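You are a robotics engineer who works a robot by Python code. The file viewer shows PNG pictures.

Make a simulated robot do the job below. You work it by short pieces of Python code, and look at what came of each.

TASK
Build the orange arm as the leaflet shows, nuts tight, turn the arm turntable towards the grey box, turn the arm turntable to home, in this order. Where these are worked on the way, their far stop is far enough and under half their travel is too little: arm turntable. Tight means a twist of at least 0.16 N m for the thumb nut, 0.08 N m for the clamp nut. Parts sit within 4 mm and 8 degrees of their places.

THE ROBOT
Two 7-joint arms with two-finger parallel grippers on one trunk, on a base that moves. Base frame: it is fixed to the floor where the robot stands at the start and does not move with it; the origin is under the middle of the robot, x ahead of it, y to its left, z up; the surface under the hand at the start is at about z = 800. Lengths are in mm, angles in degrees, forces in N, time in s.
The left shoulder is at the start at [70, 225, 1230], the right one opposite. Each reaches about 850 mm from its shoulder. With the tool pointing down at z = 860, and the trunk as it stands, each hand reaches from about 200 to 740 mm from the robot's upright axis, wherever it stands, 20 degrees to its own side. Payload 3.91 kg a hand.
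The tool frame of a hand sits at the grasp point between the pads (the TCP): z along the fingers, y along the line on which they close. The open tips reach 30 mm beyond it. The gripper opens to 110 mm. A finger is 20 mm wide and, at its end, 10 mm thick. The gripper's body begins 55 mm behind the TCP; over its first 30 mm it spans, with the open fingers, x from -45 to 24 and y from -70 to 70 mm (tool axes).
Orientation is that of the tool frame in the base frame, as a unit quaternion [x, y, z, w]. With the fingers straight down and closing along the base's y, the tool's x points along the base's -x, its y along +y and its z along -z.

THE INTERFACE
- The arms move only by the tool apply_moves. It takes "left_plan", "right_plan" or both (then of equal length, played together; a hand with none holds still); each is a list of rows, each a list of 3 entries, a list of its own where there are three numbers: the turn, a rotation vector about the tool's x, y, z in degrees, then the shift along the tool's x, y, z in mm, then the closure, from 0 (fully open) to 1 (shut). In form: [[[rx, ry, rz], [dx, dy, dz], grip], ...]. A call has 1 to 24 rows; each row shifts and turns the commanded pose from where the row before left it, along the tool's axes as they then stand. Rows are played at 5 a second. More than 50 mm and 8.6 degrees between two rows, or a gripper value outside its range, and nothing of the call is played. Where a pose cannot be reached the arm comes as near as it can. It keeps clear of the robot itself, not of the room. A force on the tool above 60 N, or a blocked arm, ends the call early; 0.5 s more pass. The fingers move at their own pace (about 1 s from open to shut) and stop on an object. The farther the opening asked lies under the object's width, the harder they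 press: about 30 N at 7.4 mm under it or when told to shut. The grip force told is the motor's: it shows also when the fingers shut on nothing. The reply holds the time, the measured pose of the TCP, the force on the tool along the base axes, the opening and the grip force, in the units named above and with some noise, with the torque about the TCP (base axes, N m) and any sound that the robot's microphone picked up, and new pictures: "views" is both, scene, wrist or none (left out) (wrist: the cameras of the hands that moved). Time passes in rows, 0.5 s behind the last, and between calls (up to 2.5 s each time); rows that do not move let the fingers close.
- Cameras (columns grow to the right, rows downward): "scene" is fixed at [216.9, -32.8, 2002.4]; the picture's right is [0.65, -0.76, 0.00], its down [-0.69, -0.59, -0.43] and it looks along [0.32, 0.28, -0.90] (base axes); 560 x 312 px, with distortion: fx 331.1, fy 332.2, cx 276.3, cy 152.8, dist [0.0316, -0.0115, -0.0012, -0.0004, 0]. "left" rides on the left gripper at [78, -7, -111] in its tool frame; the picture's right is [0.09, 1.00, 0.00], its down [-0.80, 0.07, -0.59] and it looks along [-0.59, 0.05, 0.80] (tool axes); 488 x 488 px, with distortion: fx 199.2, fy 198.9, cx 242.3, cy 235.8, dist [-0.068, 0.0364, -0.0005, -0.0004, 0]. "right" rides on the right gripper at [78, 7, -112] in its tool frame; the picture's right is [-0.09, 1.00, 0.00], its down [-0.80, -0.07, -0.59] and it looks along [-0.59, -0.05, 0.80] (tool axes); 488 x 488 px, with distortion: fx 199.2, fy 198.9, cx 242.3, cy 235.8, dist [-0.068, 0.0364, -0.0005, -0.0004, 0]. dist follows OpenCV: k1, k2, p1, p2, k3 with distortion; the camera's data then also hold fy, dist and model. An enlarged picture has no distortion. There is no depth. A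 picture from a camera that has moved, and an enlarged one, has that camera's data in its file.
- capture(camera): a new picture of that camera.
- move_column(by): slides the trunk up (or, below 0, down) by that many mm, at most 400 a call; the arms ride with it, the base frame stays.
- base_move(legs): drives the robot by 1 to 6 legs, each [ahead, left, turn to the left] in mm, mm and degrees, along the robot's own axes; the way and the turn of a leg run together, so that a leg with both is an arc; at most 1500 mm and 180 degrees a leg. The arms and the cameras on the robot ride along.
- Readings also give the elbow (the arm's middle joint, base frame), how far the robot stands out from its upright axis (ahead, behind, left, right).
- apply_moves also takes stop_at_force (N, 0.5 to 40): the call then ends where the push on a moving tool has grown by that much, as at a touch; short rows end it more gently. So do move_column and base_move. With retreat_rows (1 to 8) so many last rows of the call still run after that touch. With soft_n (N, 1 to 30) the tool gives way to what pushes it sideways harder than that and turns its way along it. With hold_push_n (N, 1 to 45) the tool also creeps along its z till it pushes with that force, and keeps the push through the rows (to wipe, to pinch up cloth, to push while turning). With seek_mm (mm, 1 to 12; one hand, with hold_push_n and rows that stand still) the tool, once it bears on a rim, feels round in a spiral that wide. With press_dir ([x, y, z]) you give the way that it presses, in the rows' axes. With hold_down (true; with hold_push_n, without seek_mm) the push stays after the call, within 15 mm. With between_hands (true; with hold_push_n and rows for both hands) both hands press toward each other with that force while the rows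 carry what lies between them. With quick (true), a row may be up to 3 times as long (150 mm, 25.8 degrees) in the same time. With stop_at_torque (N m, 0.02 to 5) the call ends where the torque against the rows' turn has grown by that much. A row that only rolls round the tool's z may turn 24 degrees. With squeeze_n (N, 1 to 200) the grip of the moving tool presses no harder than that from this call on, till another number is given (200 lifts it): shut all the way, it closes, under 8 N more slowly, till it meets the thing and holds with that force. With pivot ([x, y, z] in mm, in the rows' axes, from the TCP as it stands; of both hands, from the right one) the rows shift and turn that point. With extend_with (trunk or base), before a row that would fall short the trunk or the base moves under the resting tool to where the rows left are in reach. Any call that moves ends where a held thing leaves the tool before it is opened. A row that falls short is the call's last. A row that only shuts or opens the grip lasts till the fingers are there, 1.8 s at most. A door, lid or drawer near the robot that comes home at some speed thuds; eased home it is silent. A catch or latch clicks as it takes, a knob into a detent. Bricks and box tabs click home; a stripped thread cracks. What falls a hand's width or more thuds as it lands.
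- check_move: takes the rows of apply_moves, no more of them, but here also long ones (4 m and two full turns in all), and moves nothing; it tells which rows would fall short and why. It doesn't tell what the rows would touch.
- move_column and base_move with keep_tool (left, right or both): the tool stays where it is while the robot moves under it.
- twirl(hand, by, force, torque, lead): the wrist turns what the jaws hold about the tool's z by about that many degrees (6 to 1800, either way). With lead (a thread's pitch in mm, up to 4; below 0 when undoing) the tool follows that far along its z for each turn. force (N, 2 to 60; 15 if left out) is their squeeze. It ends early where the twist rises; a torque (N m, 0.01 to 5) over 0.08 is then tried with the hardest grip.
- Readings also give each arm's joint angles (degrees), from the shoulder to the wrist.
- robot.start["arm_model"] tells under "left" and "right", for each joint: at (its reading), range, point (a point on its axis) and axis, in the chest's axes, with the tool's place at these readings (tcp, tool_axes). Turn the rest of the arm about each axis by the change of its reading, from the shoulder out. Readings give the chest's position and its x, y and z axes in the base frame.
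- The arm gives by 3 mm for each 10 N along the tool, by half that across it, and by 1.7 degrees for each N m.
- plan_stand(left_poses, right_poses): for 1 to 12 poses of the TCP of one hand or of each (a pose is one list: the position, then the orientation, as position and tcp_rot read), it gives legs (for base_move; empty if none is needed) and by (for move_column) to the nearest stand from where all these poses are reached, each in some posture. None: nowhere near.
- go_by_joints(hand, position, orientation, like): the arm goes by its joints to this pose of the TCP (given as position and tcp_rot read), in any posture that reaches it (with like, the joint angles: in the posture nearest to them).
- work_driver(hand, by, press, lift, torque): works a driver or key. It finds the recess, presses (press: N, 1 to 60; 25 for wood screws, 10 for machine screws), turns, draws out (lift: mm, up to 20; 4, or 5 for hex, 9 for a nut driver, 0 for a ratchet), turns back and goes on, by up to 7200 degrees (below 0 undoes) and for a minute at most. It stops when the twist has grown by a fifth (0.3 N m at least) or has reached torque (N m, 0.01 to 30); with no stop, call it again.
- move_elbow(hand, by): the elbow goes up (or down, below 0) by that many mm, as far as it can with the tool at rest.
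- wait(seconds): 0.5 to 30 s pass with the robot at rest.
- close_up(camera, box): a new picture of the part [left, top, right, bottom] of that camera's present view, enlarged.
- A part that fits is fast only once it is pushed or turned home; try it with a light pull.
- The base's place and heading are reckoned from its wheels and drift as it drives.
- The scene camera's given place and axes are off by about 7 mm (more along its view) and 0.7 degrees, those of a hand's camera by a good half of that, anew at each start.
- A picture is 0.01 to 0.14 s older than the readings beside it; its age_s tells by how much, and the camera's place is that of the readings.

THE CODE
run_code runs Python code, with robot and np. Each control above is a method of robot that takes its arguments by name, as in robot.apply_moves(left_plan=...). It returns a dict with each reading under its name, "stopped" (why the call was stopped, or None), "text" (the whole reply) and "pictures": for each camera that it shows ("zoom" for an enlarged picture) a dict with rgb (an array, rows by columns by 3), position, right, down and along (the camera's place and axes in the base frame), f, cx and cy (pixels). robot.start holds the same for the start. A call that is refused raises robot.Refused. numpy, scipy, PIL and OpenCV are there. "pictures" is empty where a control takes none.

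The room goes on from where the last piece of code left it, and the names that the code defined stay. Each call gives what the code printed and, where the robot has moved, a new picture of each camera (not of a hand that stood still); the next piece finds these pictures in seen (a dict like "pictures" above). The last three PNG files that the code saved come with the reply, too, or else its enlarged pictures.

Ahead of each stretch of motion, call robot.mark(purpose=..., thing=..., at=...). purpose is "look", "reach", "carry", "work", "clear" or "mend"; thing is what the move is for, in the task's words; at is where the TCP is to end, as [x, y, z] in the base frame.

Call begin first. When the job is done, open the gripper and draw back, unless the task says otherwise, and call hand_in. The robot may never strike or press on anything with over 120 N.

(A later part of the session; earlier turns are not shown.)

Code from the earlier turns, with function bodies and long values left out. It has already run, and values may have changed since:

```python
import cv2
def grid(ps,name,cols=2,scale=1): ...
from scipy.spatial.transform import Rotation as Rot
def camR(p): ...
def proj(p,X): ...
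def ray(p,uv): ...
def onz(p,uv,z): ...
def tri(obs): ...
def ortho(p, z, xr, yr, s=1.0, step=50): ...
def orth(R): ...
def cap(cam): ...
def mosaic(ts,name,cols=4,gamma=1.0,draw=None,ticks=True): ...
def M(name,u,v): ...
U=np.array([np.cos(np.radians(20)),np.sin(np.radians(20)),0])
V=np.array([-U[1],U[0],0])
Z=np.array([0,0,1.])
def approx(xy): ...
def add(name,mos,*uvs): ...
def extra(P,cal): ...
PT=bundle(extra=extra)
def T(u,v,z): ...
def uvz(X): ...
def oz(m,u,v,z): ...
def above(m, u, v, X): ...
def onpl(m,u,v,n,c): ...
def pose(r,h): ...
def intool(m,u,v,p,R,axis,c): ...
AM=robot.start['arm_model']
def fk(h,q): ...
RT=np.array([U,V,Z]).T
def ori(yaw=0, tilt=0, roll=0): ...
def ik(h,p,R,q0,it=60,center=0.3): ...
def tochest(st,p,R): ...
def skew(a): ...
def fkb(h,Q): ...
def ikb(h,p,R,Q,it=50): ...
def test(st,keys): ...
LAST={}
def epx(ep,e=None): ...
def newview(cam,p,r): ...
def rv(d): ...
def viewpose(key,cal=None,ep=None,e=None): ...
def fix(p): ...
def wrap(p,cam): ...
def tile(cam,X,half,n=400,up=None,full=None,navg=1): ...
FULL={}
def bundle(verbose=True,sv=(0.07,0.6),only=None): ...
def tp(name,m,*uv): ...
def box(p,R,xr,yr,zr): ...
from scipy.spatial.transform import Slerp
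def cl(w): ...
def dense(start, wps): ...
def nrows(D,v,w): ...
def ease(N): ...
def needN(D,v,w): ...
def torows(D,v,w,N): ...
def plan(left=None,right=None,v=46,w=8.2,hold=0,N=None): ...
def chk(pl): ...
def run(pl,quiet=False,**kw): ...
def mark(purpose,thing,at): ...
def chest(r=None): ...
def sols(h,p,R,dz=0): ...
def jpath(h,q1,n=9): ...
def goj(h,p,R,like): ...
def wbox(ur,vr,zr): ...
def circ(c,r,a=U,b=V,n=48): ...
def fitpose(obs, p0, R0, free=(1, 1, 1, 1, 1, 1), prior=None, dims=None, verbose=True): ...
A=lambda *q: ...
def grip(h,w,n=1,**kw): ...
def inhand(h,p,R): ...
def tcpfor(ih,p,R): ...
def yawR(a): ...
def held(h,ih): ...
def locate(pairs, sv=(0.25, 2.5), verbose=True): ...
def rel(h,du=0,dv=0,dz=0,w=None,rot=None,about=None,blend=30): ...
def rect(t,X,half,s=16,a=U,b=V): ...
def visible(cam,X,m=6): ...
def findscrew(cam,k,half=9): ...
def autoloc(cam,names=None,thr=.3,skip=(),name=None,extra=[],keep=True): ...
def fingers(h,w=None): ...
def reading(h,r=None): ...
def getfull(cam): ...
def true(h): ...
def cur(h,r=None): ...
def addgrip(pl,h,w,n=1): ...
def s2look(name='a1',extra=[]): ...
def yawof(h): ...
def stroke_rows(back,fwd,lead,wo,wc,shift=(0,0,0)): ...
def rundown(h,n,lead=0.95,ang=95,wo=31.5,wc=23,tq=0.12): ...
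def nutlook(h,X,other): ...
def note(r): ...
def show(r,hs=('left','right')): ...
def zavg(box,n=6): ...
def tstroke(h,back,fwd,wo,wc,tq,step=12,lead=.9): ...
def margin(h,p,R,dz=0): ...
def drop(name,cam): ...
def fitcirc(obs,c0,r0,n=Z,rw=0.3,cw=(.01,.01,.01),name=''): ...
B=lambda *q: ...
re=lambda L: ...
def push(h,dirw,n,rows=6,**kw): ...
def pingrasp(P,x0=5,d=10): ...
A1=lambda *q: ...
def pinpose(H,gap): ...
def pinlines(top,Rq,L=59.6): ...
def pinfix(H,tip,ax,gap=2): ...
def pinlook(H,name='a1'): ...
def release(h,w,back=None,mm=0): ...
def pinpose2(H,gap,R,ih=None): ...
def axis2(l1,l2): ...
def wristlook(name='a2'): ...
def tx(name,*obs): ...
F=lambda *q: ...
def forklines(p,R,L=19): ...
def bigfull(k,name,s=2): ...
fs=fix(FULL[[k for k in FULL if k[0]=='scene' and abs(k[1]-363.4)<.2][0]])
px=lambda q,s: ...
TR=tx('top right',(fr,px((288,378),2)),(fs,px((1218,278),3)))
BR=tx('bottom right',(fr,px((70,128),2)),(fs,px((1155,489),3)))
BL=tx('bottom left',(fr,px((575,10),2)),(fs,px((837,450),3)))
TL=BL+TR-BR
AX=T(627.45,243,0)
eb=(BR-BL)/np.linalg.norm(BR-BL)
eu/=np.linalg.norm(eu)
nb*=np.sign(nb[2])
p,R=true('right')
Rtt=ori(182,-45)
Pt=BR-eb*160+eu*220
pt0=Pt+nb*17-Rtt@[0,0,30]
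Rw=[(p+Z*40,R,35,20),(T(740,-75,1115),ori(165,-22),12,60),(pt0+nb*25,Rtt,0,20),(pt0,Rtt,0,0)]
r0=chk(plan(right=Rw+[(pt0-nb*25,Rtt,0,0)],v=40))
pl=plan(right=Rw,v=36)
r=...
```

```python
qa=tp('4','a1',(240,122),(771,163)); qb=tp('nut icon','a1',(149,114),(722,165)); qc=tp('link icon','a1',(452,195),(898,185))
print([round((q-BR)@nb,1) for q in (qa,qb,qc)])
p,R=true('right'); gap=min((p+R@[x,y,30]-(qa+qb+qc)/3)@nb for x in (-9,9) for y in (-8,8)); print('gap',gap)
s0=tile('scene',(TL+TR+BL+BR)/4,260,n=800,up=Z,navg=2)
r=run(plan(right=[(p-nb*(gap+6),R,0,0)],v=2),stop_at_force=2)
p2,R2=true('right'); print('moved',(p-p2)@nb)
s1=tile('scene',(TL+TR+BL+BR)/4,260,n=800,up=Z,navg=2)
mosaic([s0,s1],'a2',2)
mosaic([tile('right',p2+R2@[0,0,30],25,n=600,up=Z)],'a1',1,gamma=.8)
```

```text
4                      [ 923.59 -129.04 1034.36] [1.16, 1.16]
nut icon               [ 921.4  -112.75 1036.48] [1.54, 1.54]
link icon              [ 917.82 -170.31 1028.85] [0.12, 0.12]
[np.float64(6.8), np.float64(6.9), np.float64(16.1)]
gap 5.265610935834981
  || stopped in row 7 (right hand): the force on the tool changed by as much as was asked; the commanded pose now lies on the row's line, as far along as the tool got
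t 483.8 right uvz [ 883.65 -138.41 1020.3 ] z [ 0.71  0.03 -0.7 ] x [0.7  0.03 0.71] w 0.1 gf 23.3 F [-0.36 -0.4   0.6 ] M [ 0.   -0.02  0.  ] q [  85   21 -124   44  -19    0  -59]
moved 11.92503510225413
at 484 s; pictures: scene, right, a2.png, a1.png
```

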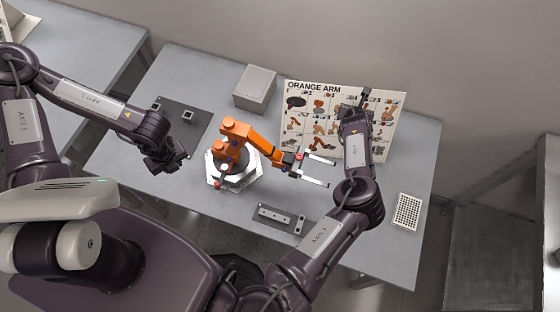

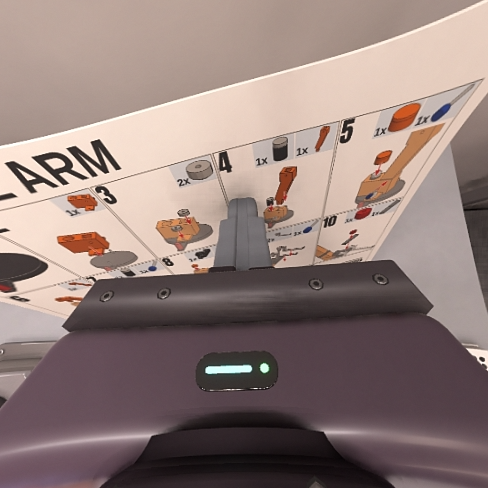

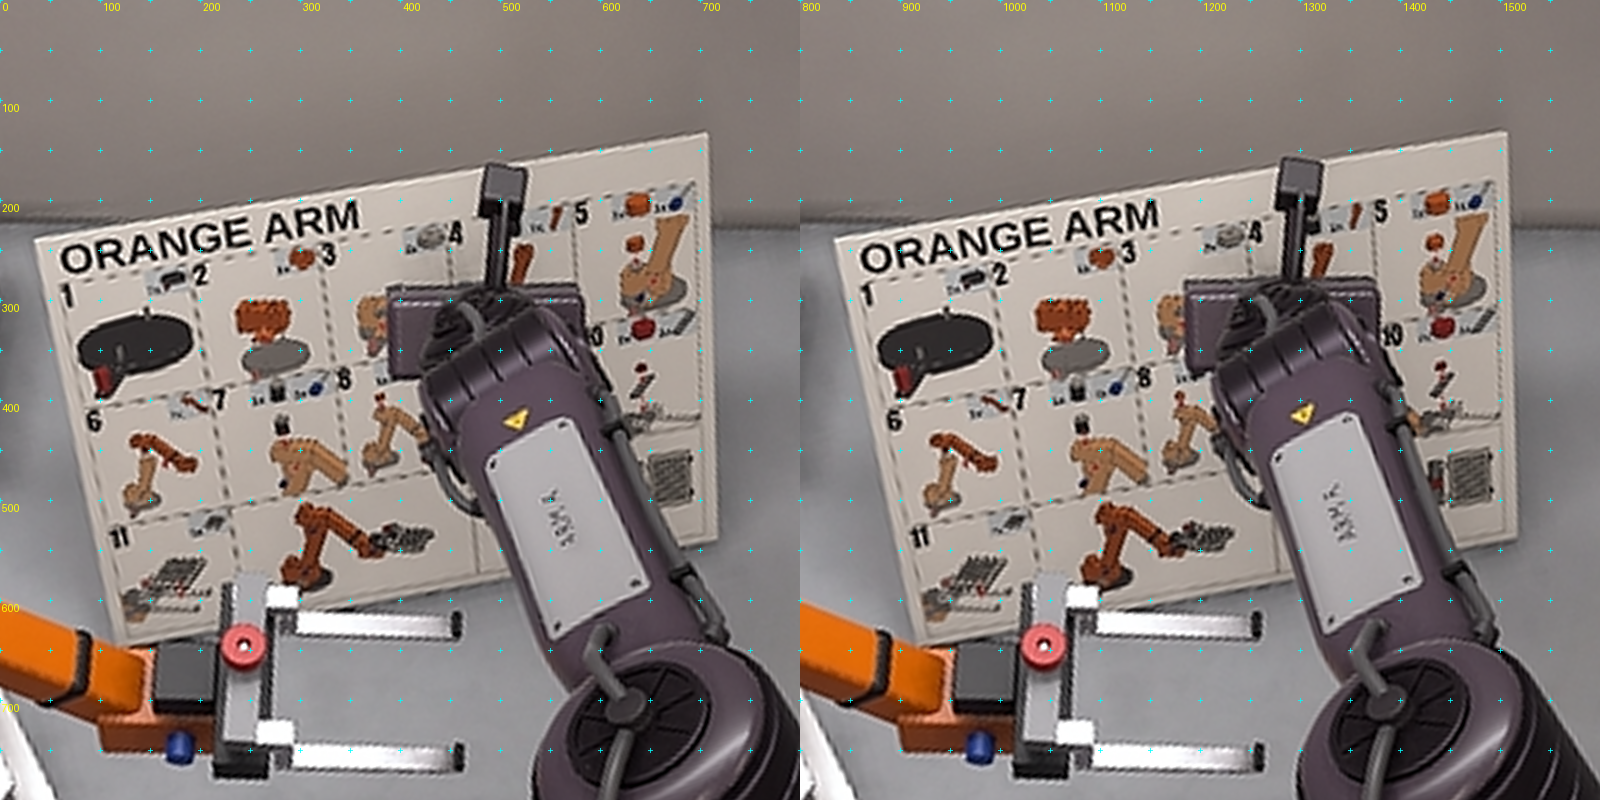

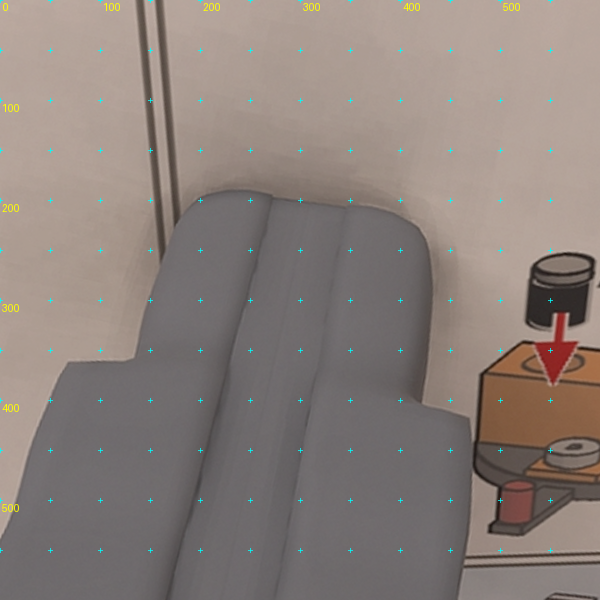

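```python
p,R=true('right')
r=run(plan(right=[(p-nb*6,R,0,0)],v=1,hold=2),stop_at_force=3)
p2,R2=true('right'); print('moved',(p-p2)@nb, 'tip over plane',min((p2+R2@[x,y,30]-BR)@nb for x in (-9,9) for y in (-8,8)))
s2=tile('scene',(TL+TR+BL+BR)/4,260,n=800,up=Z,navg=2)
mosaic([s1,s2],'a2',2)
mosaic([tile('right',p2+R2@[0,0,30],25,n=600,up=Z)],'a1',1,gamma=.8)
```

```text
|| stopped in row 6 (right hand): the force on the tool changed by as much as was asked; the commanded pose now lies on the row's line, as far along as the tool got
t 485.5 right uvz [ 884.6  -138.11 1020.3 ] z [ 0.71  0.03 -0.7 ] x [0.7  0.03 0.71] w 0.1 gf 23.4 F [-0.37  0.45 -0.5 ] M [-0.01  0.04  0.01] q [  85   21 -124   44  -19    0  -59]
moved 0.8633934581123435 tip over plane 2.4389860994485497
at 485 s; pictures: scene, a2.png, a1.png
```

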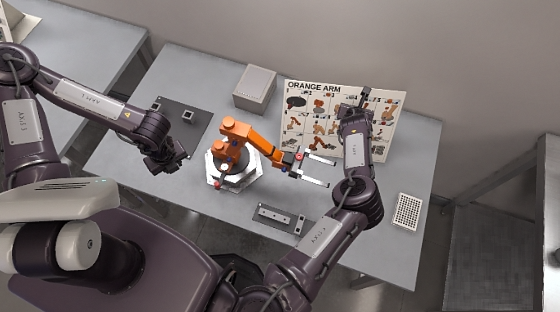

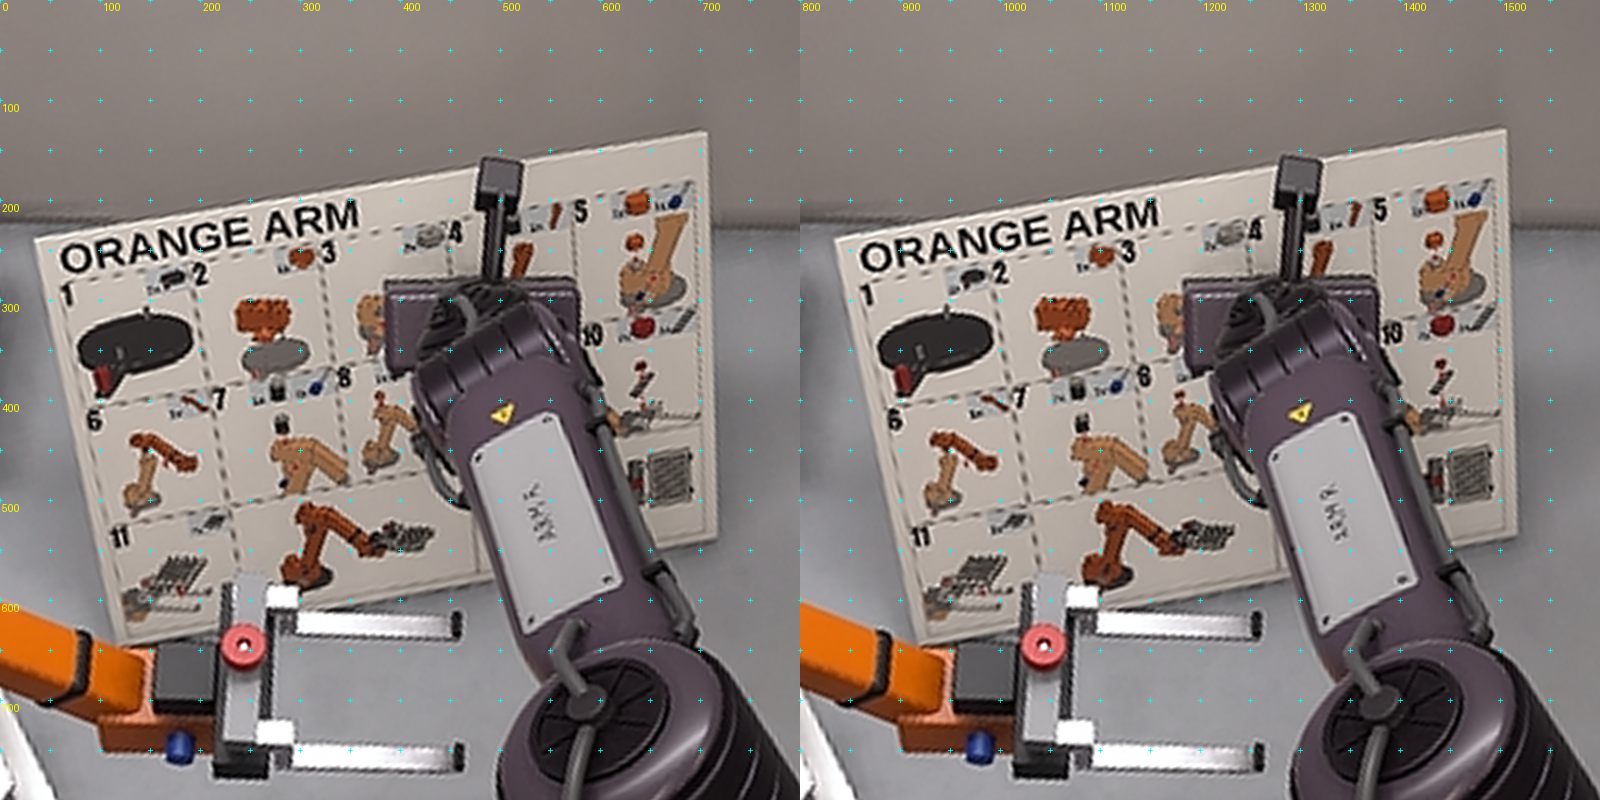

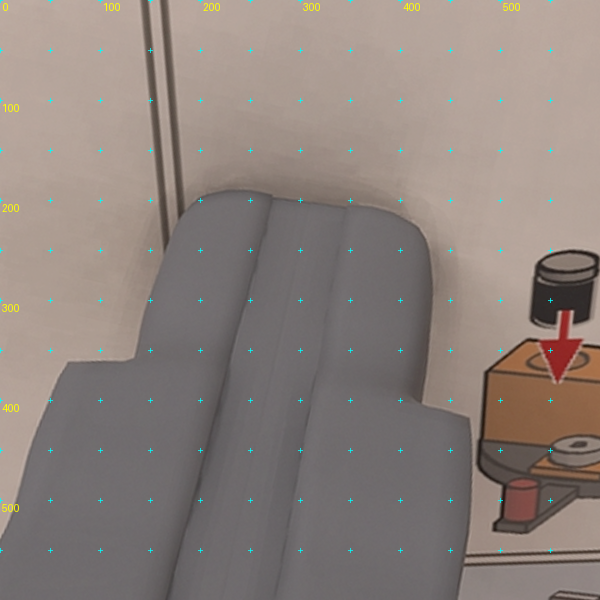

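```python
def shift(a,b,x0,y0,x1,y1):
    A_=cv2.cvtColor(a['rgb'],cv2.COLOR_RGB2GRAY)[y0:y1,x0:x1].astype(np.float32); B_=cv2.cvtColor(b['rgb'],cv2.COLOR_RGB2GRAY)[y0:y1,x0:x1].astype(np.float32)
    W=np.eye(2,3,dtype=np.float32); cc,W=cv2.findTransformECC(A_,B_,W,cv2.MOTION_TRANSLATION); return W[:,2].round(2)
for nm,bx in dict(left=(50,230,200,400),mid=(220,280,350,500),right=(610,120,730,300),rightlow=(660,440,740,560),fork=(200,600,480,790),tableedge=(715,180,800,260)).items():
    try: print(nm,shift(s0,s1,*bx),shift(s0,s2,*bx))
    except Exception as e: print(nm,'fail')
# stored side views of the easel
bigfull(('left',286.0),'a1'); bigfull(('right',299.3),'a2')
mosaic([tile('scene',PT['bar']*0+T(1250,1250,900),260,n=800,up=Z,navg=2)],'a3',1)
```

```text
left [-0.11 -0.54] [-0.18 -1.55]
mid [ 0.06 -0.67] [-0.08 -2.17]
right [-0.58 -1.65] [-1.16 -3.88]
rightlow [-0.31 -1.86] [-0.39 -4.22]
fork [-0.02 -0.06] [-0.01 -0.07]
tableedge [-0.18  0.02] [-0.18  0.05]
at 485 s; pictures: a1.png, a2.png, a3.png
```

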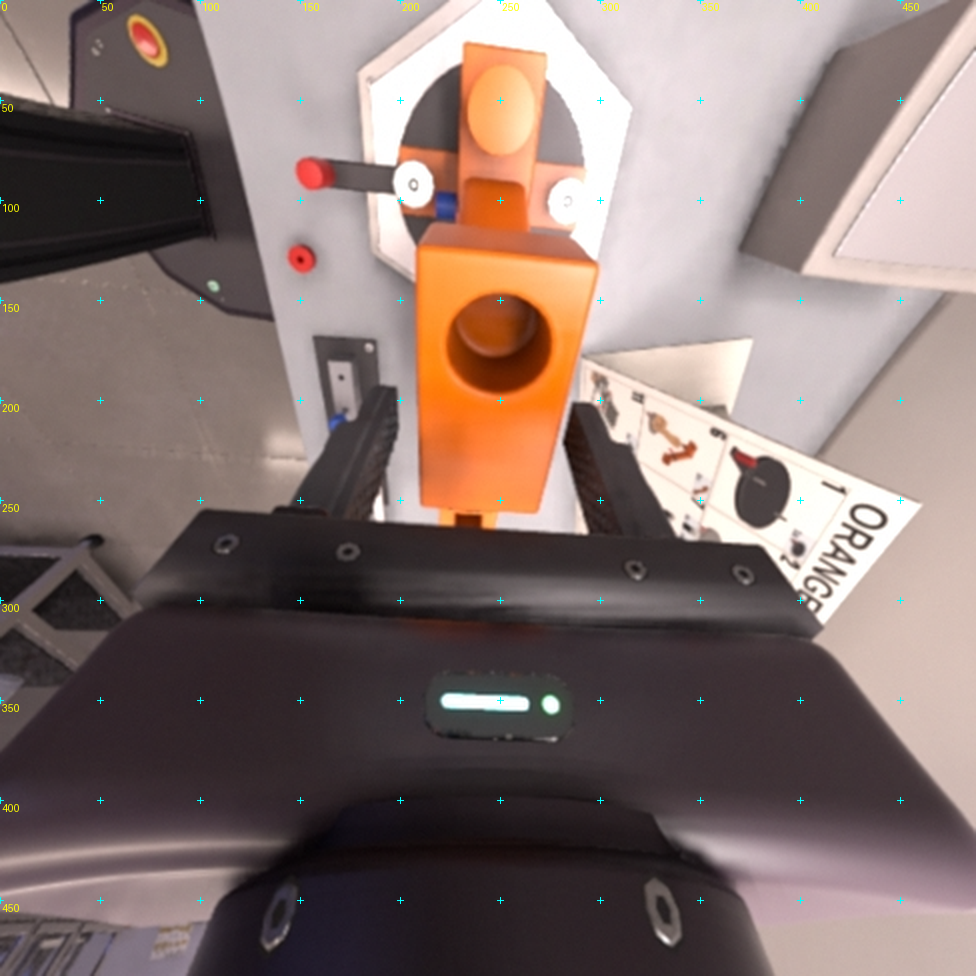

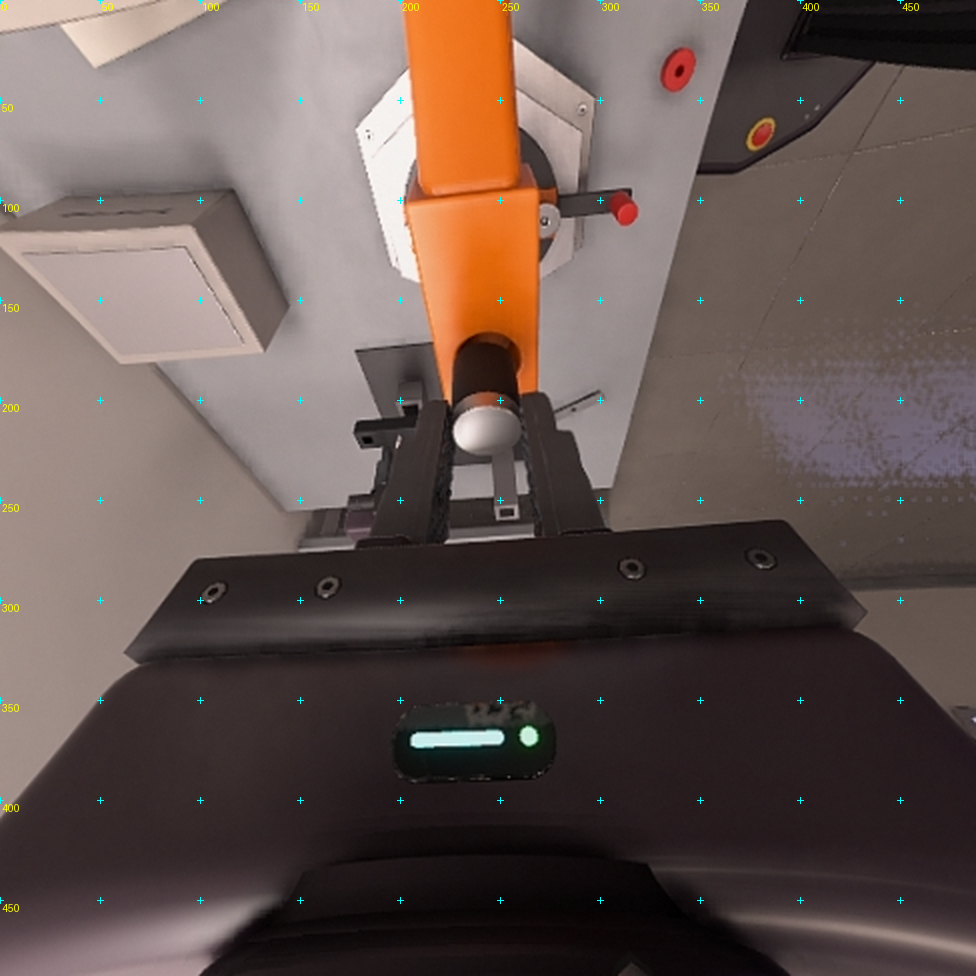

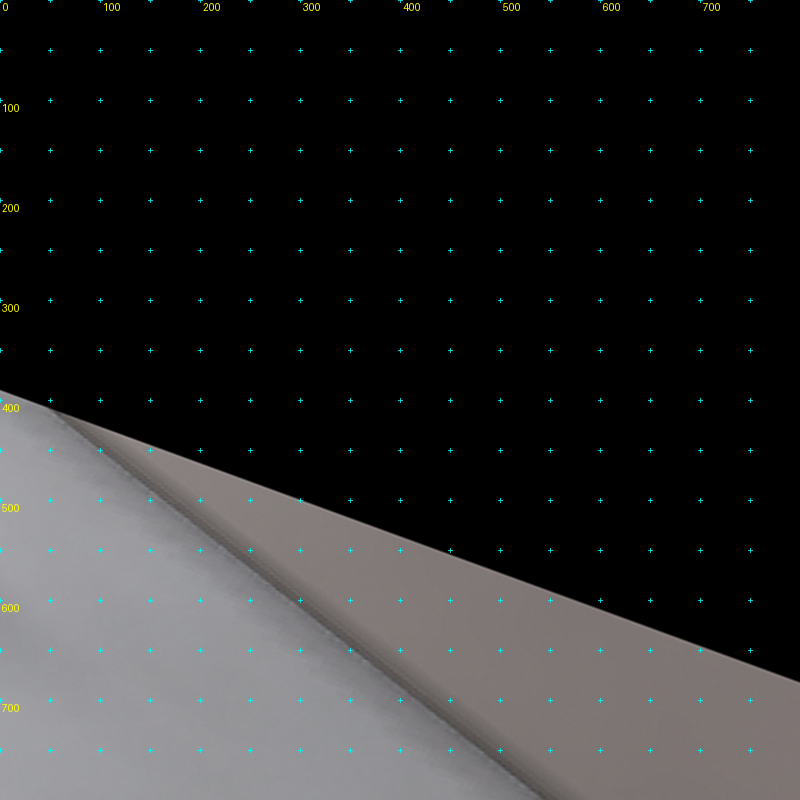

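```python
fl=fix(FULL[('left',286.0)]); fr2=fix(FULL[('right',299.3)])
RL_=tx('foot rear-left',(fl,px((752,338),2)),(fr2,px((97,67),2)))
print(uvz(onz(fl,px((752,338),2),803)),uvz(onz(fl,px((582,356),2),803)),uvz(onz(fl,px((724,408),2),804)))
for nm,q in dict(backleft=(500,128),backright=(1329,359),right=(1250,840),frontleft=(247,511),front=(1100,827)).items(): print(nm,uvz(onz(fs,px(q,3),800.5)))
print('shoulder',uvz(chest()[0]+chest()[1]@np.array(AM['right'][0]['point'] if isinstance(AM['right'],list) else [0,0,0])))
print(AM['right'] if not isinstance(AM['right'],list) else '')
mosaic([tile('scene',T(880,-100,930),260,n=800,up=U,navg=2),tile('scene',T(800,-420,810),200,n=800,up=U,navg=2)],'a1',2)
```

```text
foot rear-left         [930.45 134.17 803.55] [0.13, 0.13]
[930.69 134.   803.  ] [745.87  94.29 803.  ] [939.14  46.37 804.  ]
backleft [1101.93  793.06  800.5 ]
backright [1117.47 -502.18  800.5 ]
right [ 449.81 -507.    800.5 ]
frontleft [405.19 789.94 800.5 ]
front [ 404.85 -345.97  800.5 ]
shoulder [ 120.15  159.43 1371.87]
{'at': [152.54, -2.07, -127.38, 92.2, -45.56, 60.84, -172.04], 'range': [[-66.0, 170.0], [-23.0, 147.0], [-147.0, 147.0], [2.0, 144.0], [-84.0, 84.0], [-115.0, 115.0], [-172.0, 172.0]], 'point': [[66.5, -157.4, 0.1], [66.5, -227.4, -0.1], [107.7, -224.3, 79.9], [214.5, -201.2, 260.3], [368.9, 26.0, 182.0], [434.0, 35.2, 145.8], [434.2, 35.4, 90.8]], 'axis': [[0.0, -1.0, -0.002], [0.8886, 0.0009, -0.4586], [0.4583, 0.0344, 0.8881], [-0.7162, 0.606, 0.3461], [0.4782, 0.065, 0.8758], [-0.1386, 0.9904, 0.0022], [0.0049, 0.0029, -1.0]], 'slides': [False, False, False, False, False, False, False], 'tcp': [434.9, 35.8, -44.2], 'tool_axes': [[-1.0, -0.0001, -0.0049], [-0.0002, 1.0, 0.0029], [0.0049, 0.0029, -1.0]]}
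at 485 s; pictures: a1.png
```

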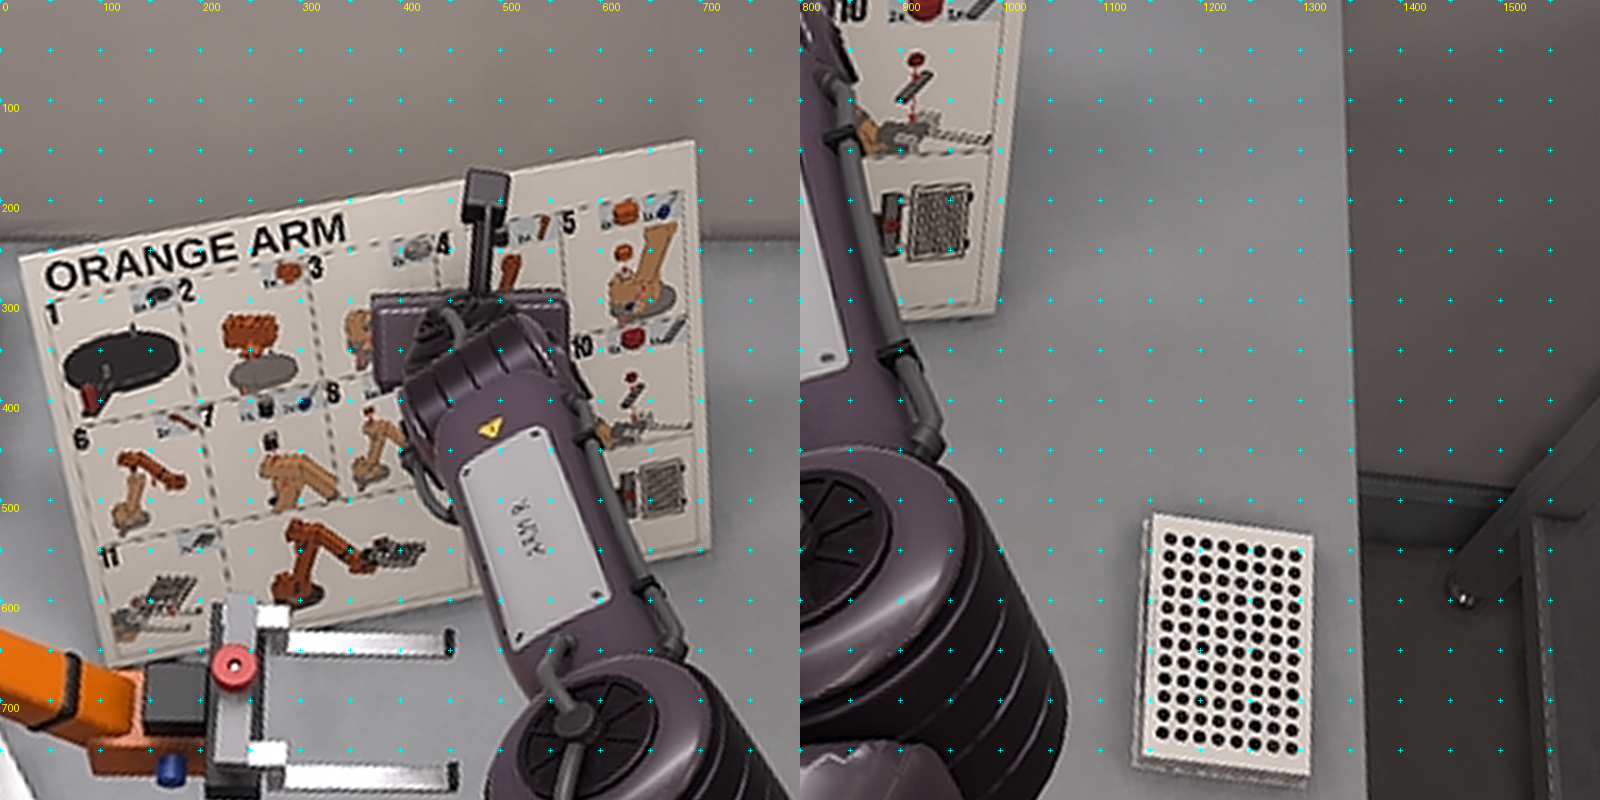

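```python
TL=oz('a1',20,256,1061); BL=oz('a1',108,668,802.5); TR=oz('a1',694,141,1061); BR=oz('a1',712,551,802.5)
for q in (TL,BL,TR,BR): print(uvz(q))
LEAF0=dict(TL=TL.copy(),BL=BL.copy(),TR=TR.copy(),BR=BR.copy())
def boardaxes(TL,BL,TR,BR):
    eb=(BR-BL+TR-TL); eb[2]=0; eb/=np.linalg.norm(eb); eu=TR-BR+TL-BL; eu-=eb*(eu@eb); eu/=np.linalg.norm(eu); nb=np.cross(eb,eu); nb*=np.sign(nb[2]); return eb,eu,nb
eb,eu,nb=boardaxes(TL,BL,TR,BR); print(uvz(eb).round(3),uvz(eu).round(3),uvz(nb).round(3))
E=BL+(TL-BL)*(972-802.5)/(1061-802.5); print('edge pt',uvz(E))
Rpu=ori(192,-36)
def tipat(X,R): return X-R@[0,0,30]
p,R=true('right'); print('elbow',uvz(np.array(LAST['r']['right_elbow'])))
a0=tipat(E-eb*22+nb*28,Rpu); a1=tipat(E-eb*22-nb*14,Rpu); a2=a1+eb*202
Rw=[(p+nb*35,R,0,25),(a0+eb*60+nb*8,Rpu,0,40),(a0,Rpu,0,0),(a1,Rpu,0,0),(a2,Rpu,0,0)]
r=chk(plan(right=Rw,v=40))
for a in (a0,a1,a2):
    Q,m,pts=sols('right',a,Rpu); 
    if len(Q):
        i=np.argmin(np.abs(Q-np.array(LAST['r']['right_joint angles']))[:,:4].sum(1)); print(uvz(a),Q[i].round(0),[uvz(x).round(0) for x in pts[i][3:]])
    else: print(uvz(a),'none')
```

```text
[ 898.66  127.11 1061.  ]
[748.46  95.17 802.5 ]
[ 987.31 -283.66 1061.  ]
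[ 836.59 -316.3   802.5 ]
[ 0.21 -0.98  0.  ] [0.5  0.11 0.86] [-0.84 -0.18  0.51]
edge pt [846.95 116.11 972.  ]
elbow [ 438.02 -186.24 1333.5 ]
16 rows: every row is in reach
[ 801.55  128.9  1010.59] [  89.   -1. -124.   55.  -35.   -8.  -44.] [array([ 466.,  -79., 1357.]), array([ 657.,   91., 1229.]), array([ 692.,  106., 1164.]), array([ 724.,  112., 1120.])]
[836.84 136.49 989.11] [  81.  -10. -126.   32.  -34.    1.  -50.] [array([ 458.,  -29., 1316.]), array([ 684.,  105., 1203.]), array([ 728.,  113., 1143.]), array([ 759.,  120., 1098.])]
[879.29 -61.   989.11] [  79.    6. -123.   25.  -27.   14.  -67.] [array([ 456., -112., 1304.]), array([ 719.,  -78., 1198.]), array([ 770.,  -84., 1143.]), array([ 802.,  -77., 1098.])]
at 485 s; pictures: scene
```

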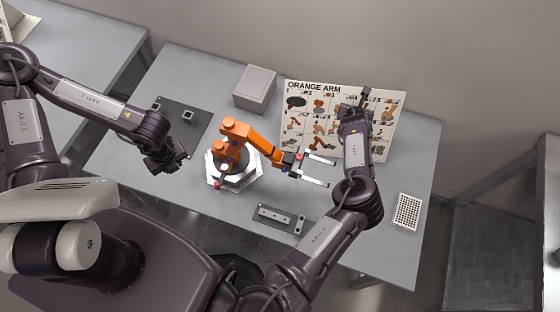

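```python
Rpu=ori(203,-32)
a0=tipat(E-eb*23+nb*20,Rpu); a1=tipat(E-eb*23-nb*14,Rpu); a2=a1+eb*203
Rw=[(p+nb*32,R,0,25),(a0+eb*60+nb*10,Rpu,0,40),(a0,Rpu,0,0)]
r0=chk(plan(right=Rw+[(a1,Rpu,0,0),(a2,Rpu,0,0)],v=40))
for a in (a0,a1,a2):
    Q,m,pts=sols('right',a,Rpu); 
    if len(Q):
        i=np.argmin(np.abs(Q-np.array(LAST['r']['right_joint angles']))[:,:4].sum(1)); print(uvz(a),Q[i].round(0),[uvz(x).round(0) for x in pts[i][3:]])
    else: print(uvz(a),'none')
if 'would fall short' not in r0['text']:
    mark('reach','leaflet',a1)
    r=run(plan(right=Rw,v=32)); print('elbow',uvz(np.array(r['right_elbow'])))
    mosaic([tile('right',E,60,n=700,up=Z),tile('scene',E-U*80,200,n=700,up=U)],'a1',2,gamma=.8,draw=[np.array([BL,TL]),E])
```

```text
16 rows: right hand would fall short: row 16 (row 16: joint 3 at its end (1 is at the shoulder); short by 9.0 mm and 0.0 degrees; the last pose is in reach with the trunk moved by -50.0 mm; with extend_with the robot looks for a place from which the rows are in reach)
[ 810.68  128.78 1007.67] [  88.   -2. -124.   48.  -34.    4.  -57.] [array([ 466.,  -74., 1349.]), array([ 677.,   77., 1231.]), array([ 718.,   89., 1169.]), array([ 745.,  101., 1122.])]
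[839.24 134.92 990.28] [  79.  -12. -125.   23.  -35.   13.  -64.] [array([ 454.,  -18., 1306.]), array([ 699.,   92., 1210.]), array([ 747.,   96., 1151.]), array([ 773.,  107., 1105.])]
[881.91 -63.55 990.28] [ 67.  -3.  18.   7.  -1. -46. 144.] [array([ 449.,  -87., 1271.]), array([ 717.,  -99., 1173.]), array([ 789., -103., 1152.]), array([ 816.,  -91., 1105.])]
at 485 s; pictures: scene
```

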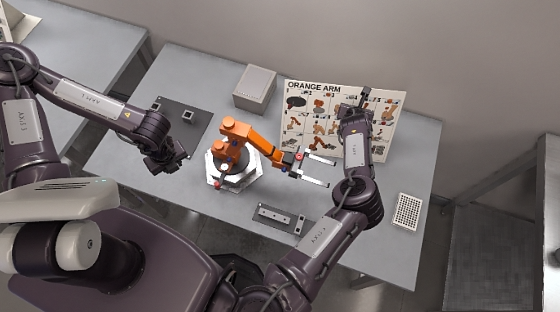

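```python
Rpu=ori(200,-33); Rpu2=ori(190,-39)
a0=tipat(E-eb*23+nb*20,Rpu); a1=tipat(E-eb*23-nb*14,Rpu); a2=tipat(E-eb*23-nb*14+eb*203,Rpu2)
Rw=[(p+nb*32,R,0,25),(a0+eb*60+nb*10,Rpu,0,40),(a0,Rpu,0,0)]
r0=chk(plan(right=Rw+[(a1,Rpu,0,0),(a2,Rpu2,0,0)],v=40))
if 'would fall short' not in r0['text']:
    mark('reach','leaflet',a1)
    r=run(plan(right=Rw,v=32)); print('elbow',uvz(np.array(r['right_elbow'])))
    mosaic([tile('right',E,60,n=700,up=Z),tile('scene',E-U*80,200,n=700,up=U)],'a1',2,gamma=.8,draw=[np.array([BL,TL]),E])
```

```text
15 rows: every row is in reach
t 488.8 right uvz [ 809.77  128.41 1006.07] z [ 0.51  0.18 -0.84] x [0.79 0.28 0.54] w 0.1 gf 23.5 F [ 0.29  0.21 -0.1 ] M [-0.02  0.01  0.  ] q [  86   -1 -121   49  -35   -1  -56]
elbow [ 463.83  -77.3  1349.3 ]
at 489 s; pictures: scene, right, a1.png
```

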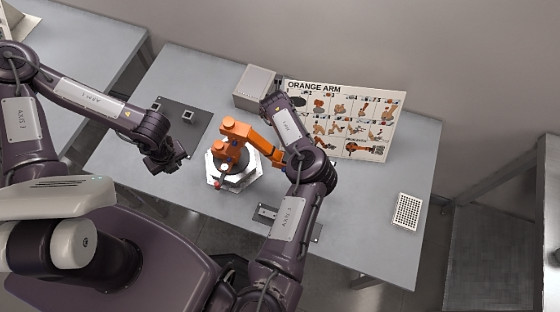

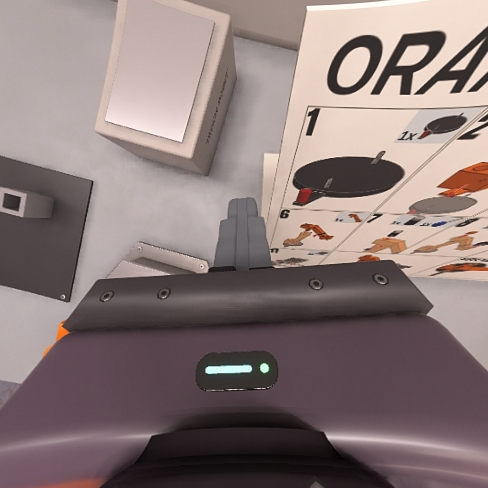

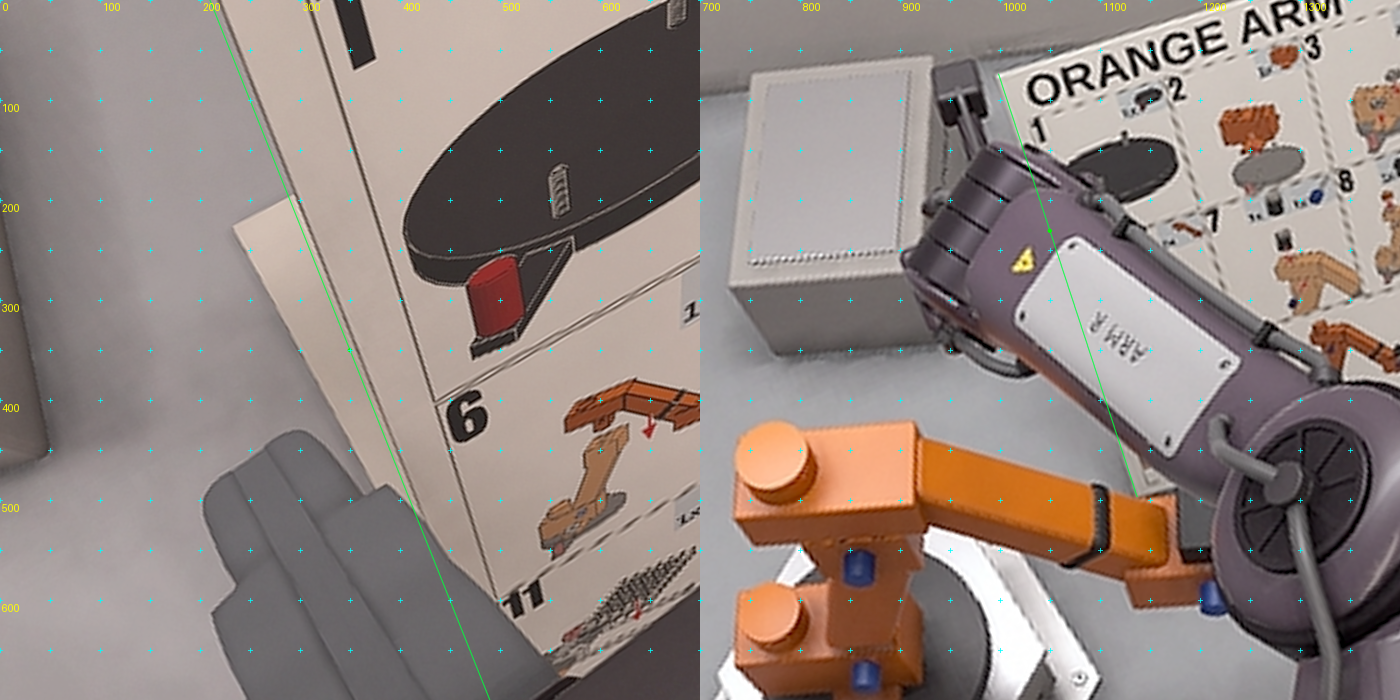

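```python
Rm_=Slerp([0,1],Rot.from_matrix([Rpu,Rpu2]))(.5).as_matrix()
am=tipat(E-eb*23-nb*14+eb*105,Rm_)
mark('work','leaflet',a2)
r=run(plan(right=[(a1,Rpu,0,6),(am,Rm_,0,0)],v=8),stop_at_force=9)
mosaic([tile('right',E+eb*90,60,n=800,up=Z),tile('scene',T(890,-180,930),300,n=800,up=U)],'a1',2,gamma=.8)
```

```text
t 495.3 right uvz [859.19  36.   989.68] z [ 0.57  0.15 -0.81] x [0.78 0.21 0.58] w 0.1 gf 23.6 F [ 0.73 -0.05  0.2 ] M [ 0.02 -0.02  0.01] q [  81    2 -122   35  -29    5  -62]
at 495 s; pictures: scene, right, a1.png
```

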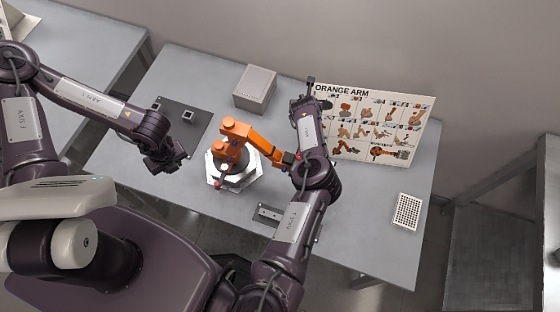

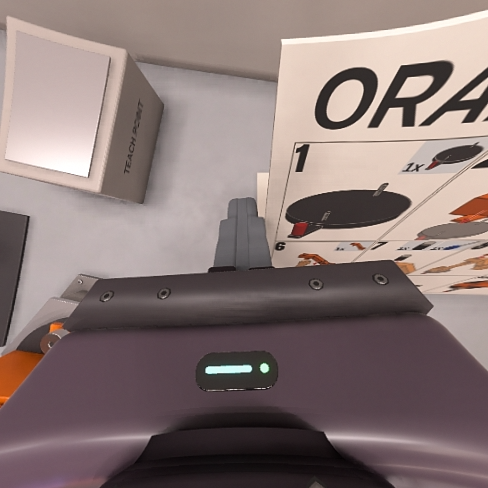

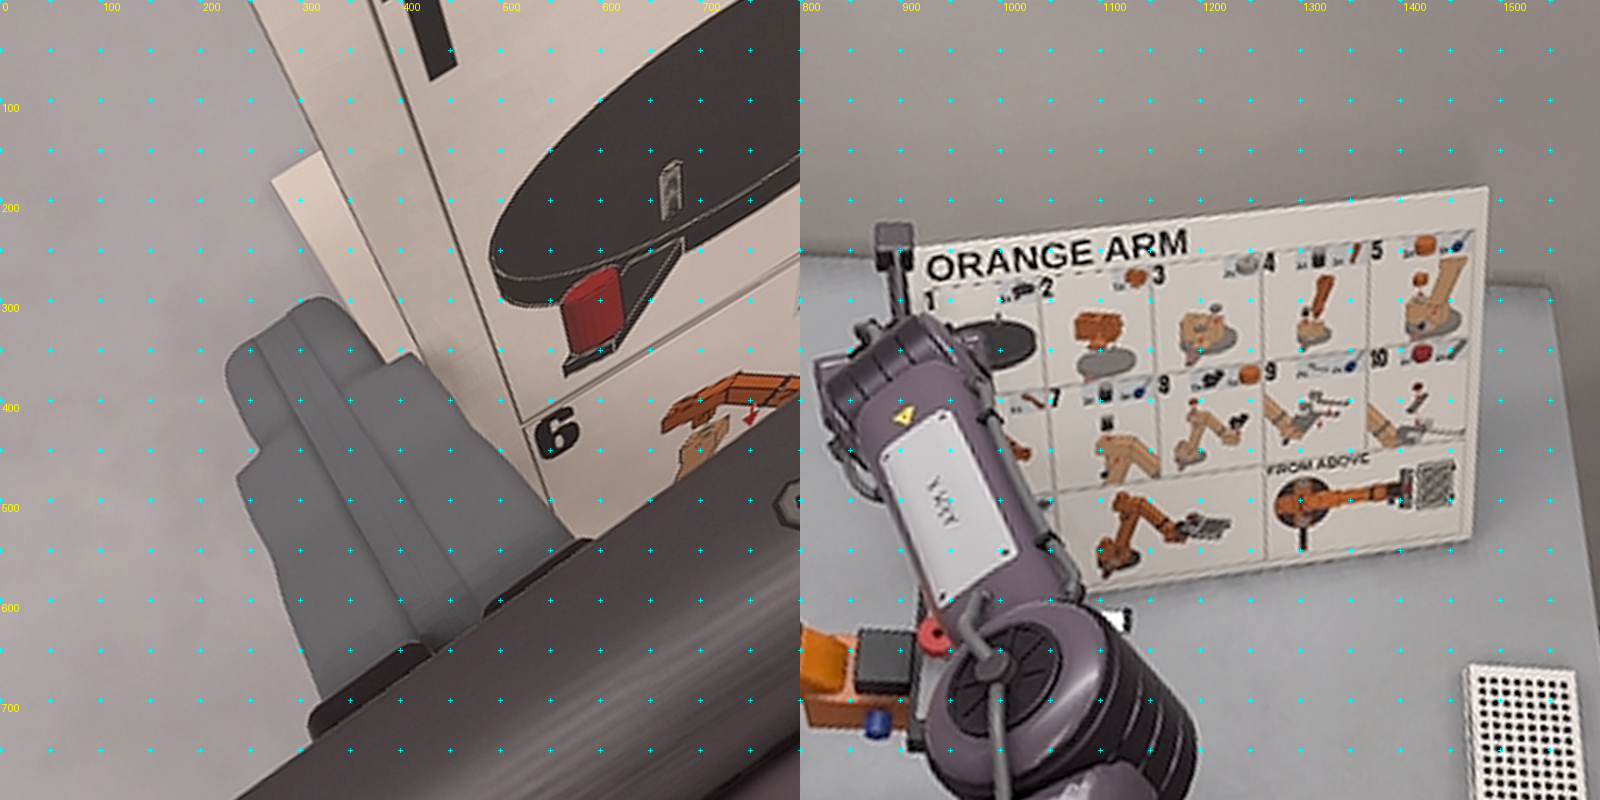

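```python
def leafpose(m,qTR,qBR,qtop):
    TR_=oz(m,*qTR,1061); BR_=oz(m,*qBR,802.5); t=oz(m,*qtop,1061); e=(TR_-t)/np.linalg.norm(TR_-t)
    TL_=TR_-e*420.5; BL_=BR_-e*420.5
    print('TL',uvz(TL_),'BL',uvz(BL_),'TR',uvz(TR_),'BR',uvz(BR_),'yaw',np.degrees(np.arctan2(e@U,-e@V)))
    for z in (980,):
        q=BL_+(TL_-BL_)*(z-802.5)/258.5; d=q-AX; print(' left edge at',z,uvz(q),'radius',np.hypot(d@U,d@V))
    return TL_,BL_,TR_,BR_
L1=leafpose('a1',(1488,186),(1473,538),(915,246))
eb1,eu1,nb1=boardaxes(*L1)
p,R=true('right'); tipp=p+R@[0,0,30]; print('tip depth',(tipp-L1[0])@nb1,'along',(tipp-L1[0])@eb1)
```

```text
TL [ 920.72   31.94 1061.  ] BL [770.3   2.1 802.5] TR [1000.08 -381.   1061.  ] BR [ 849.67 -410.85  802.5 ] yaw 10.879152627499677
 left edge at 980 [873.59  22.59 980.  ] radius 330.3977198660054
tip depth -12.552339000246649 along -16.73538494940597
at 495 s; pictures: none, as the robot has not moved
```

```python
a2=tipat(tipp+(eb1+eb)/2*85,Rpu2)
r=run(plan(right=[(a2,Rpu2,0,0)],v=8),stop_at_force=9)
mosaic([tile('right',tipp+eb*100,150,n=800,up=Z),tile('scene',T(900,-260,930),300,n=800,up=U)],'a1',2,gamma=.8)
```

```text
t 499.8 right uvz [874.41 -46.6  987.89] z [ 0.62  0.12 -0.78] x [0.77 0.13 0.63] w 0.1 gf 23.6 F [-0.77 -0.36 -0.5 ] M [-0.02  0.02  0.04] q [  80   10 -122   36  -24    5  -64]
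at 500 s; pictures: scene, right, a1.png
```

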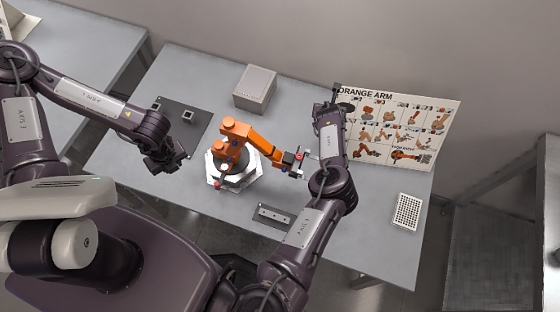

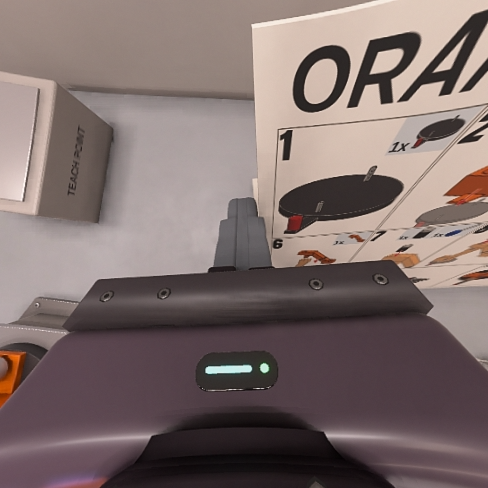

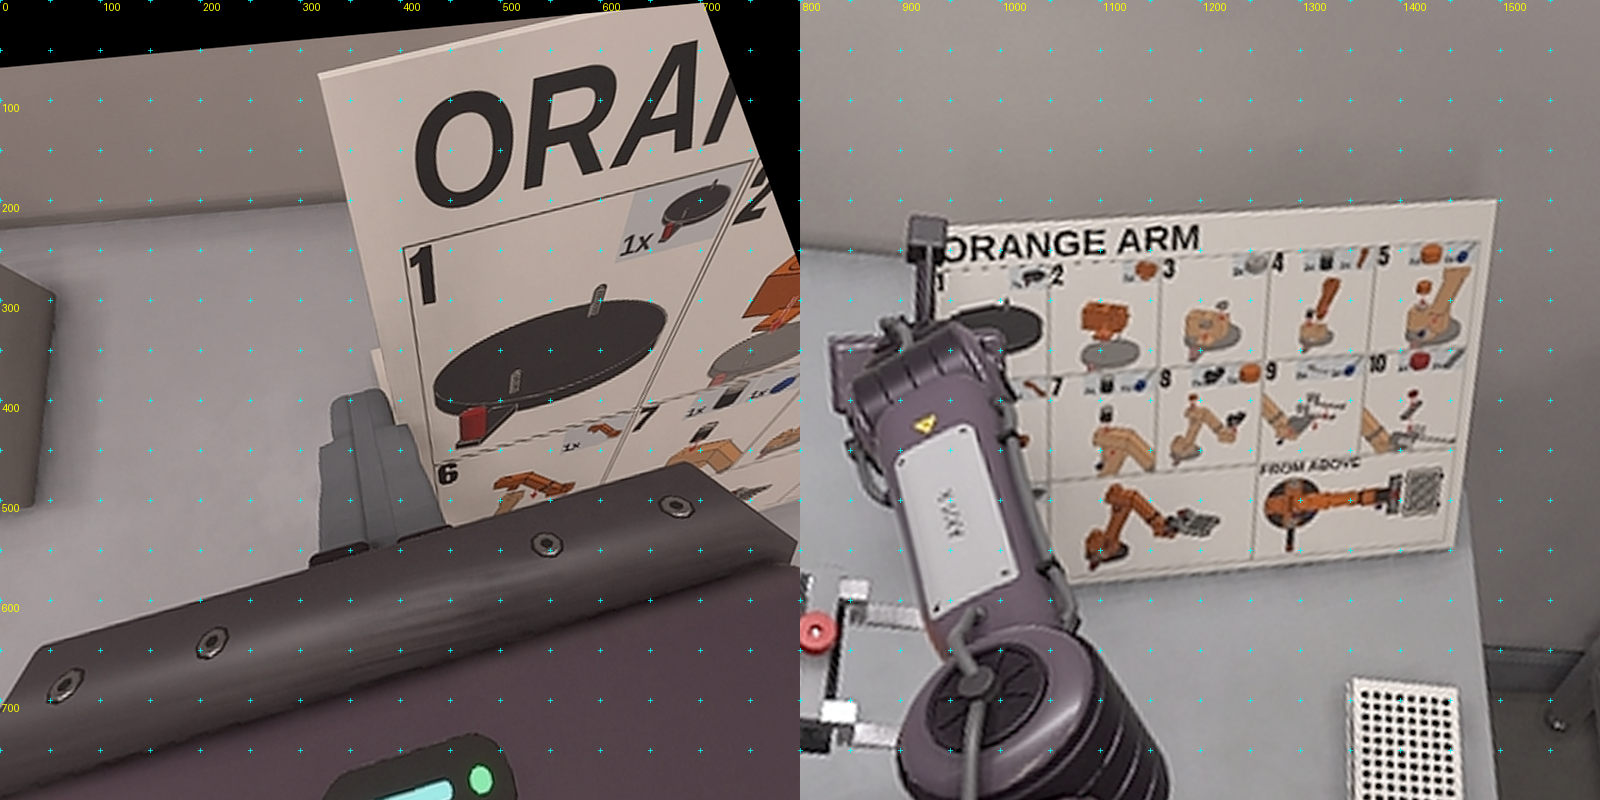

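```python
L2=leafpose('a1',(1497,199),(1451,546),(950,224))
mosaic([tile('scene',T(670,-434,812),80,n=800,up=U,navg=3),tile('scene',T(880,-430,850),70,n=800,up=Z,navg=4)],'a2',2,gamma=1.2)
PC=np.mean([PT[k] for k in ('w1','w2','w3','w4')],0); d=PT['w1']+PT['w2']-PT['w3']-PT['w4']; ypl=np.degrees(np.arctan2(d@V,d@U)); print(uvz(PC),ypl)
RP0=rv(Z*ypl)@RT
for tl in (-30,-35,-45):
    Rg=ori(180+ypl,tl); Gp_=tipat(PC+RP0@[-58,0,-7],Rg); ih=(Rg.T@(PC-Gp_),Rg.T@RP0)
    pp,Rpp=tcpfor(ih,T(632.5,-85,1006),rv(U*3)@RT)
    print(tl,'pick',margin('right',Gp_,Rg),'place',uvz(pp),margin('right',pp,Rpp))
    p,R=true('right')
    r=chk(plan(right=[(p+nb*50-eb*12,R,0,20),(T(740,-300,1020),Rg,60,80),(Gp_+Z*30-U*15,Rg,104,0),(Gp_,Rg,104,0),(Gp_+Z*60,Rg,None,40),(pp+Z*70-V*80,Rpp,None,50),(pp,Rpp,None,0)],N=24))
```

```text
TL [ 937.9   -48.04 1061.  ] BL [787.77 -71.83 802.5 ] TR [1011.01 -462.13 1061.  ] BR [ 860.89 -485.93  802.5 ] yaw 10.012843651422688
 left edge at 980 [890.86 -55.49 980.  ] radius 398.0975417593289
[ 669.69 -433.95  815.56] -1.868367936588035
-30 pick  46 [ 50  57 -99  48 -13  12 -91] place [ 559.5   -85.99 1024.95]  24 [ 34  61 -52 120 -59 -44 -63]
24 rows: every row is in reach
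-35 pick  47 [ 48  59 -99  49  -5  12 -89] place [ 557.29  -85.92 1023.55]  22 [ 11  56 -31 122 -51 -51 -80]
24 rows: every row is in reach
-45 pick  47 [  26   58  -67   49   -1   13 -105] place [ 553.29  -85.74 1020.19]  18 [  -2   61  -33  126  -13  -50 -105]
24 rows: every row is in reach
at 500 s; pictures: scene, a2.png
```

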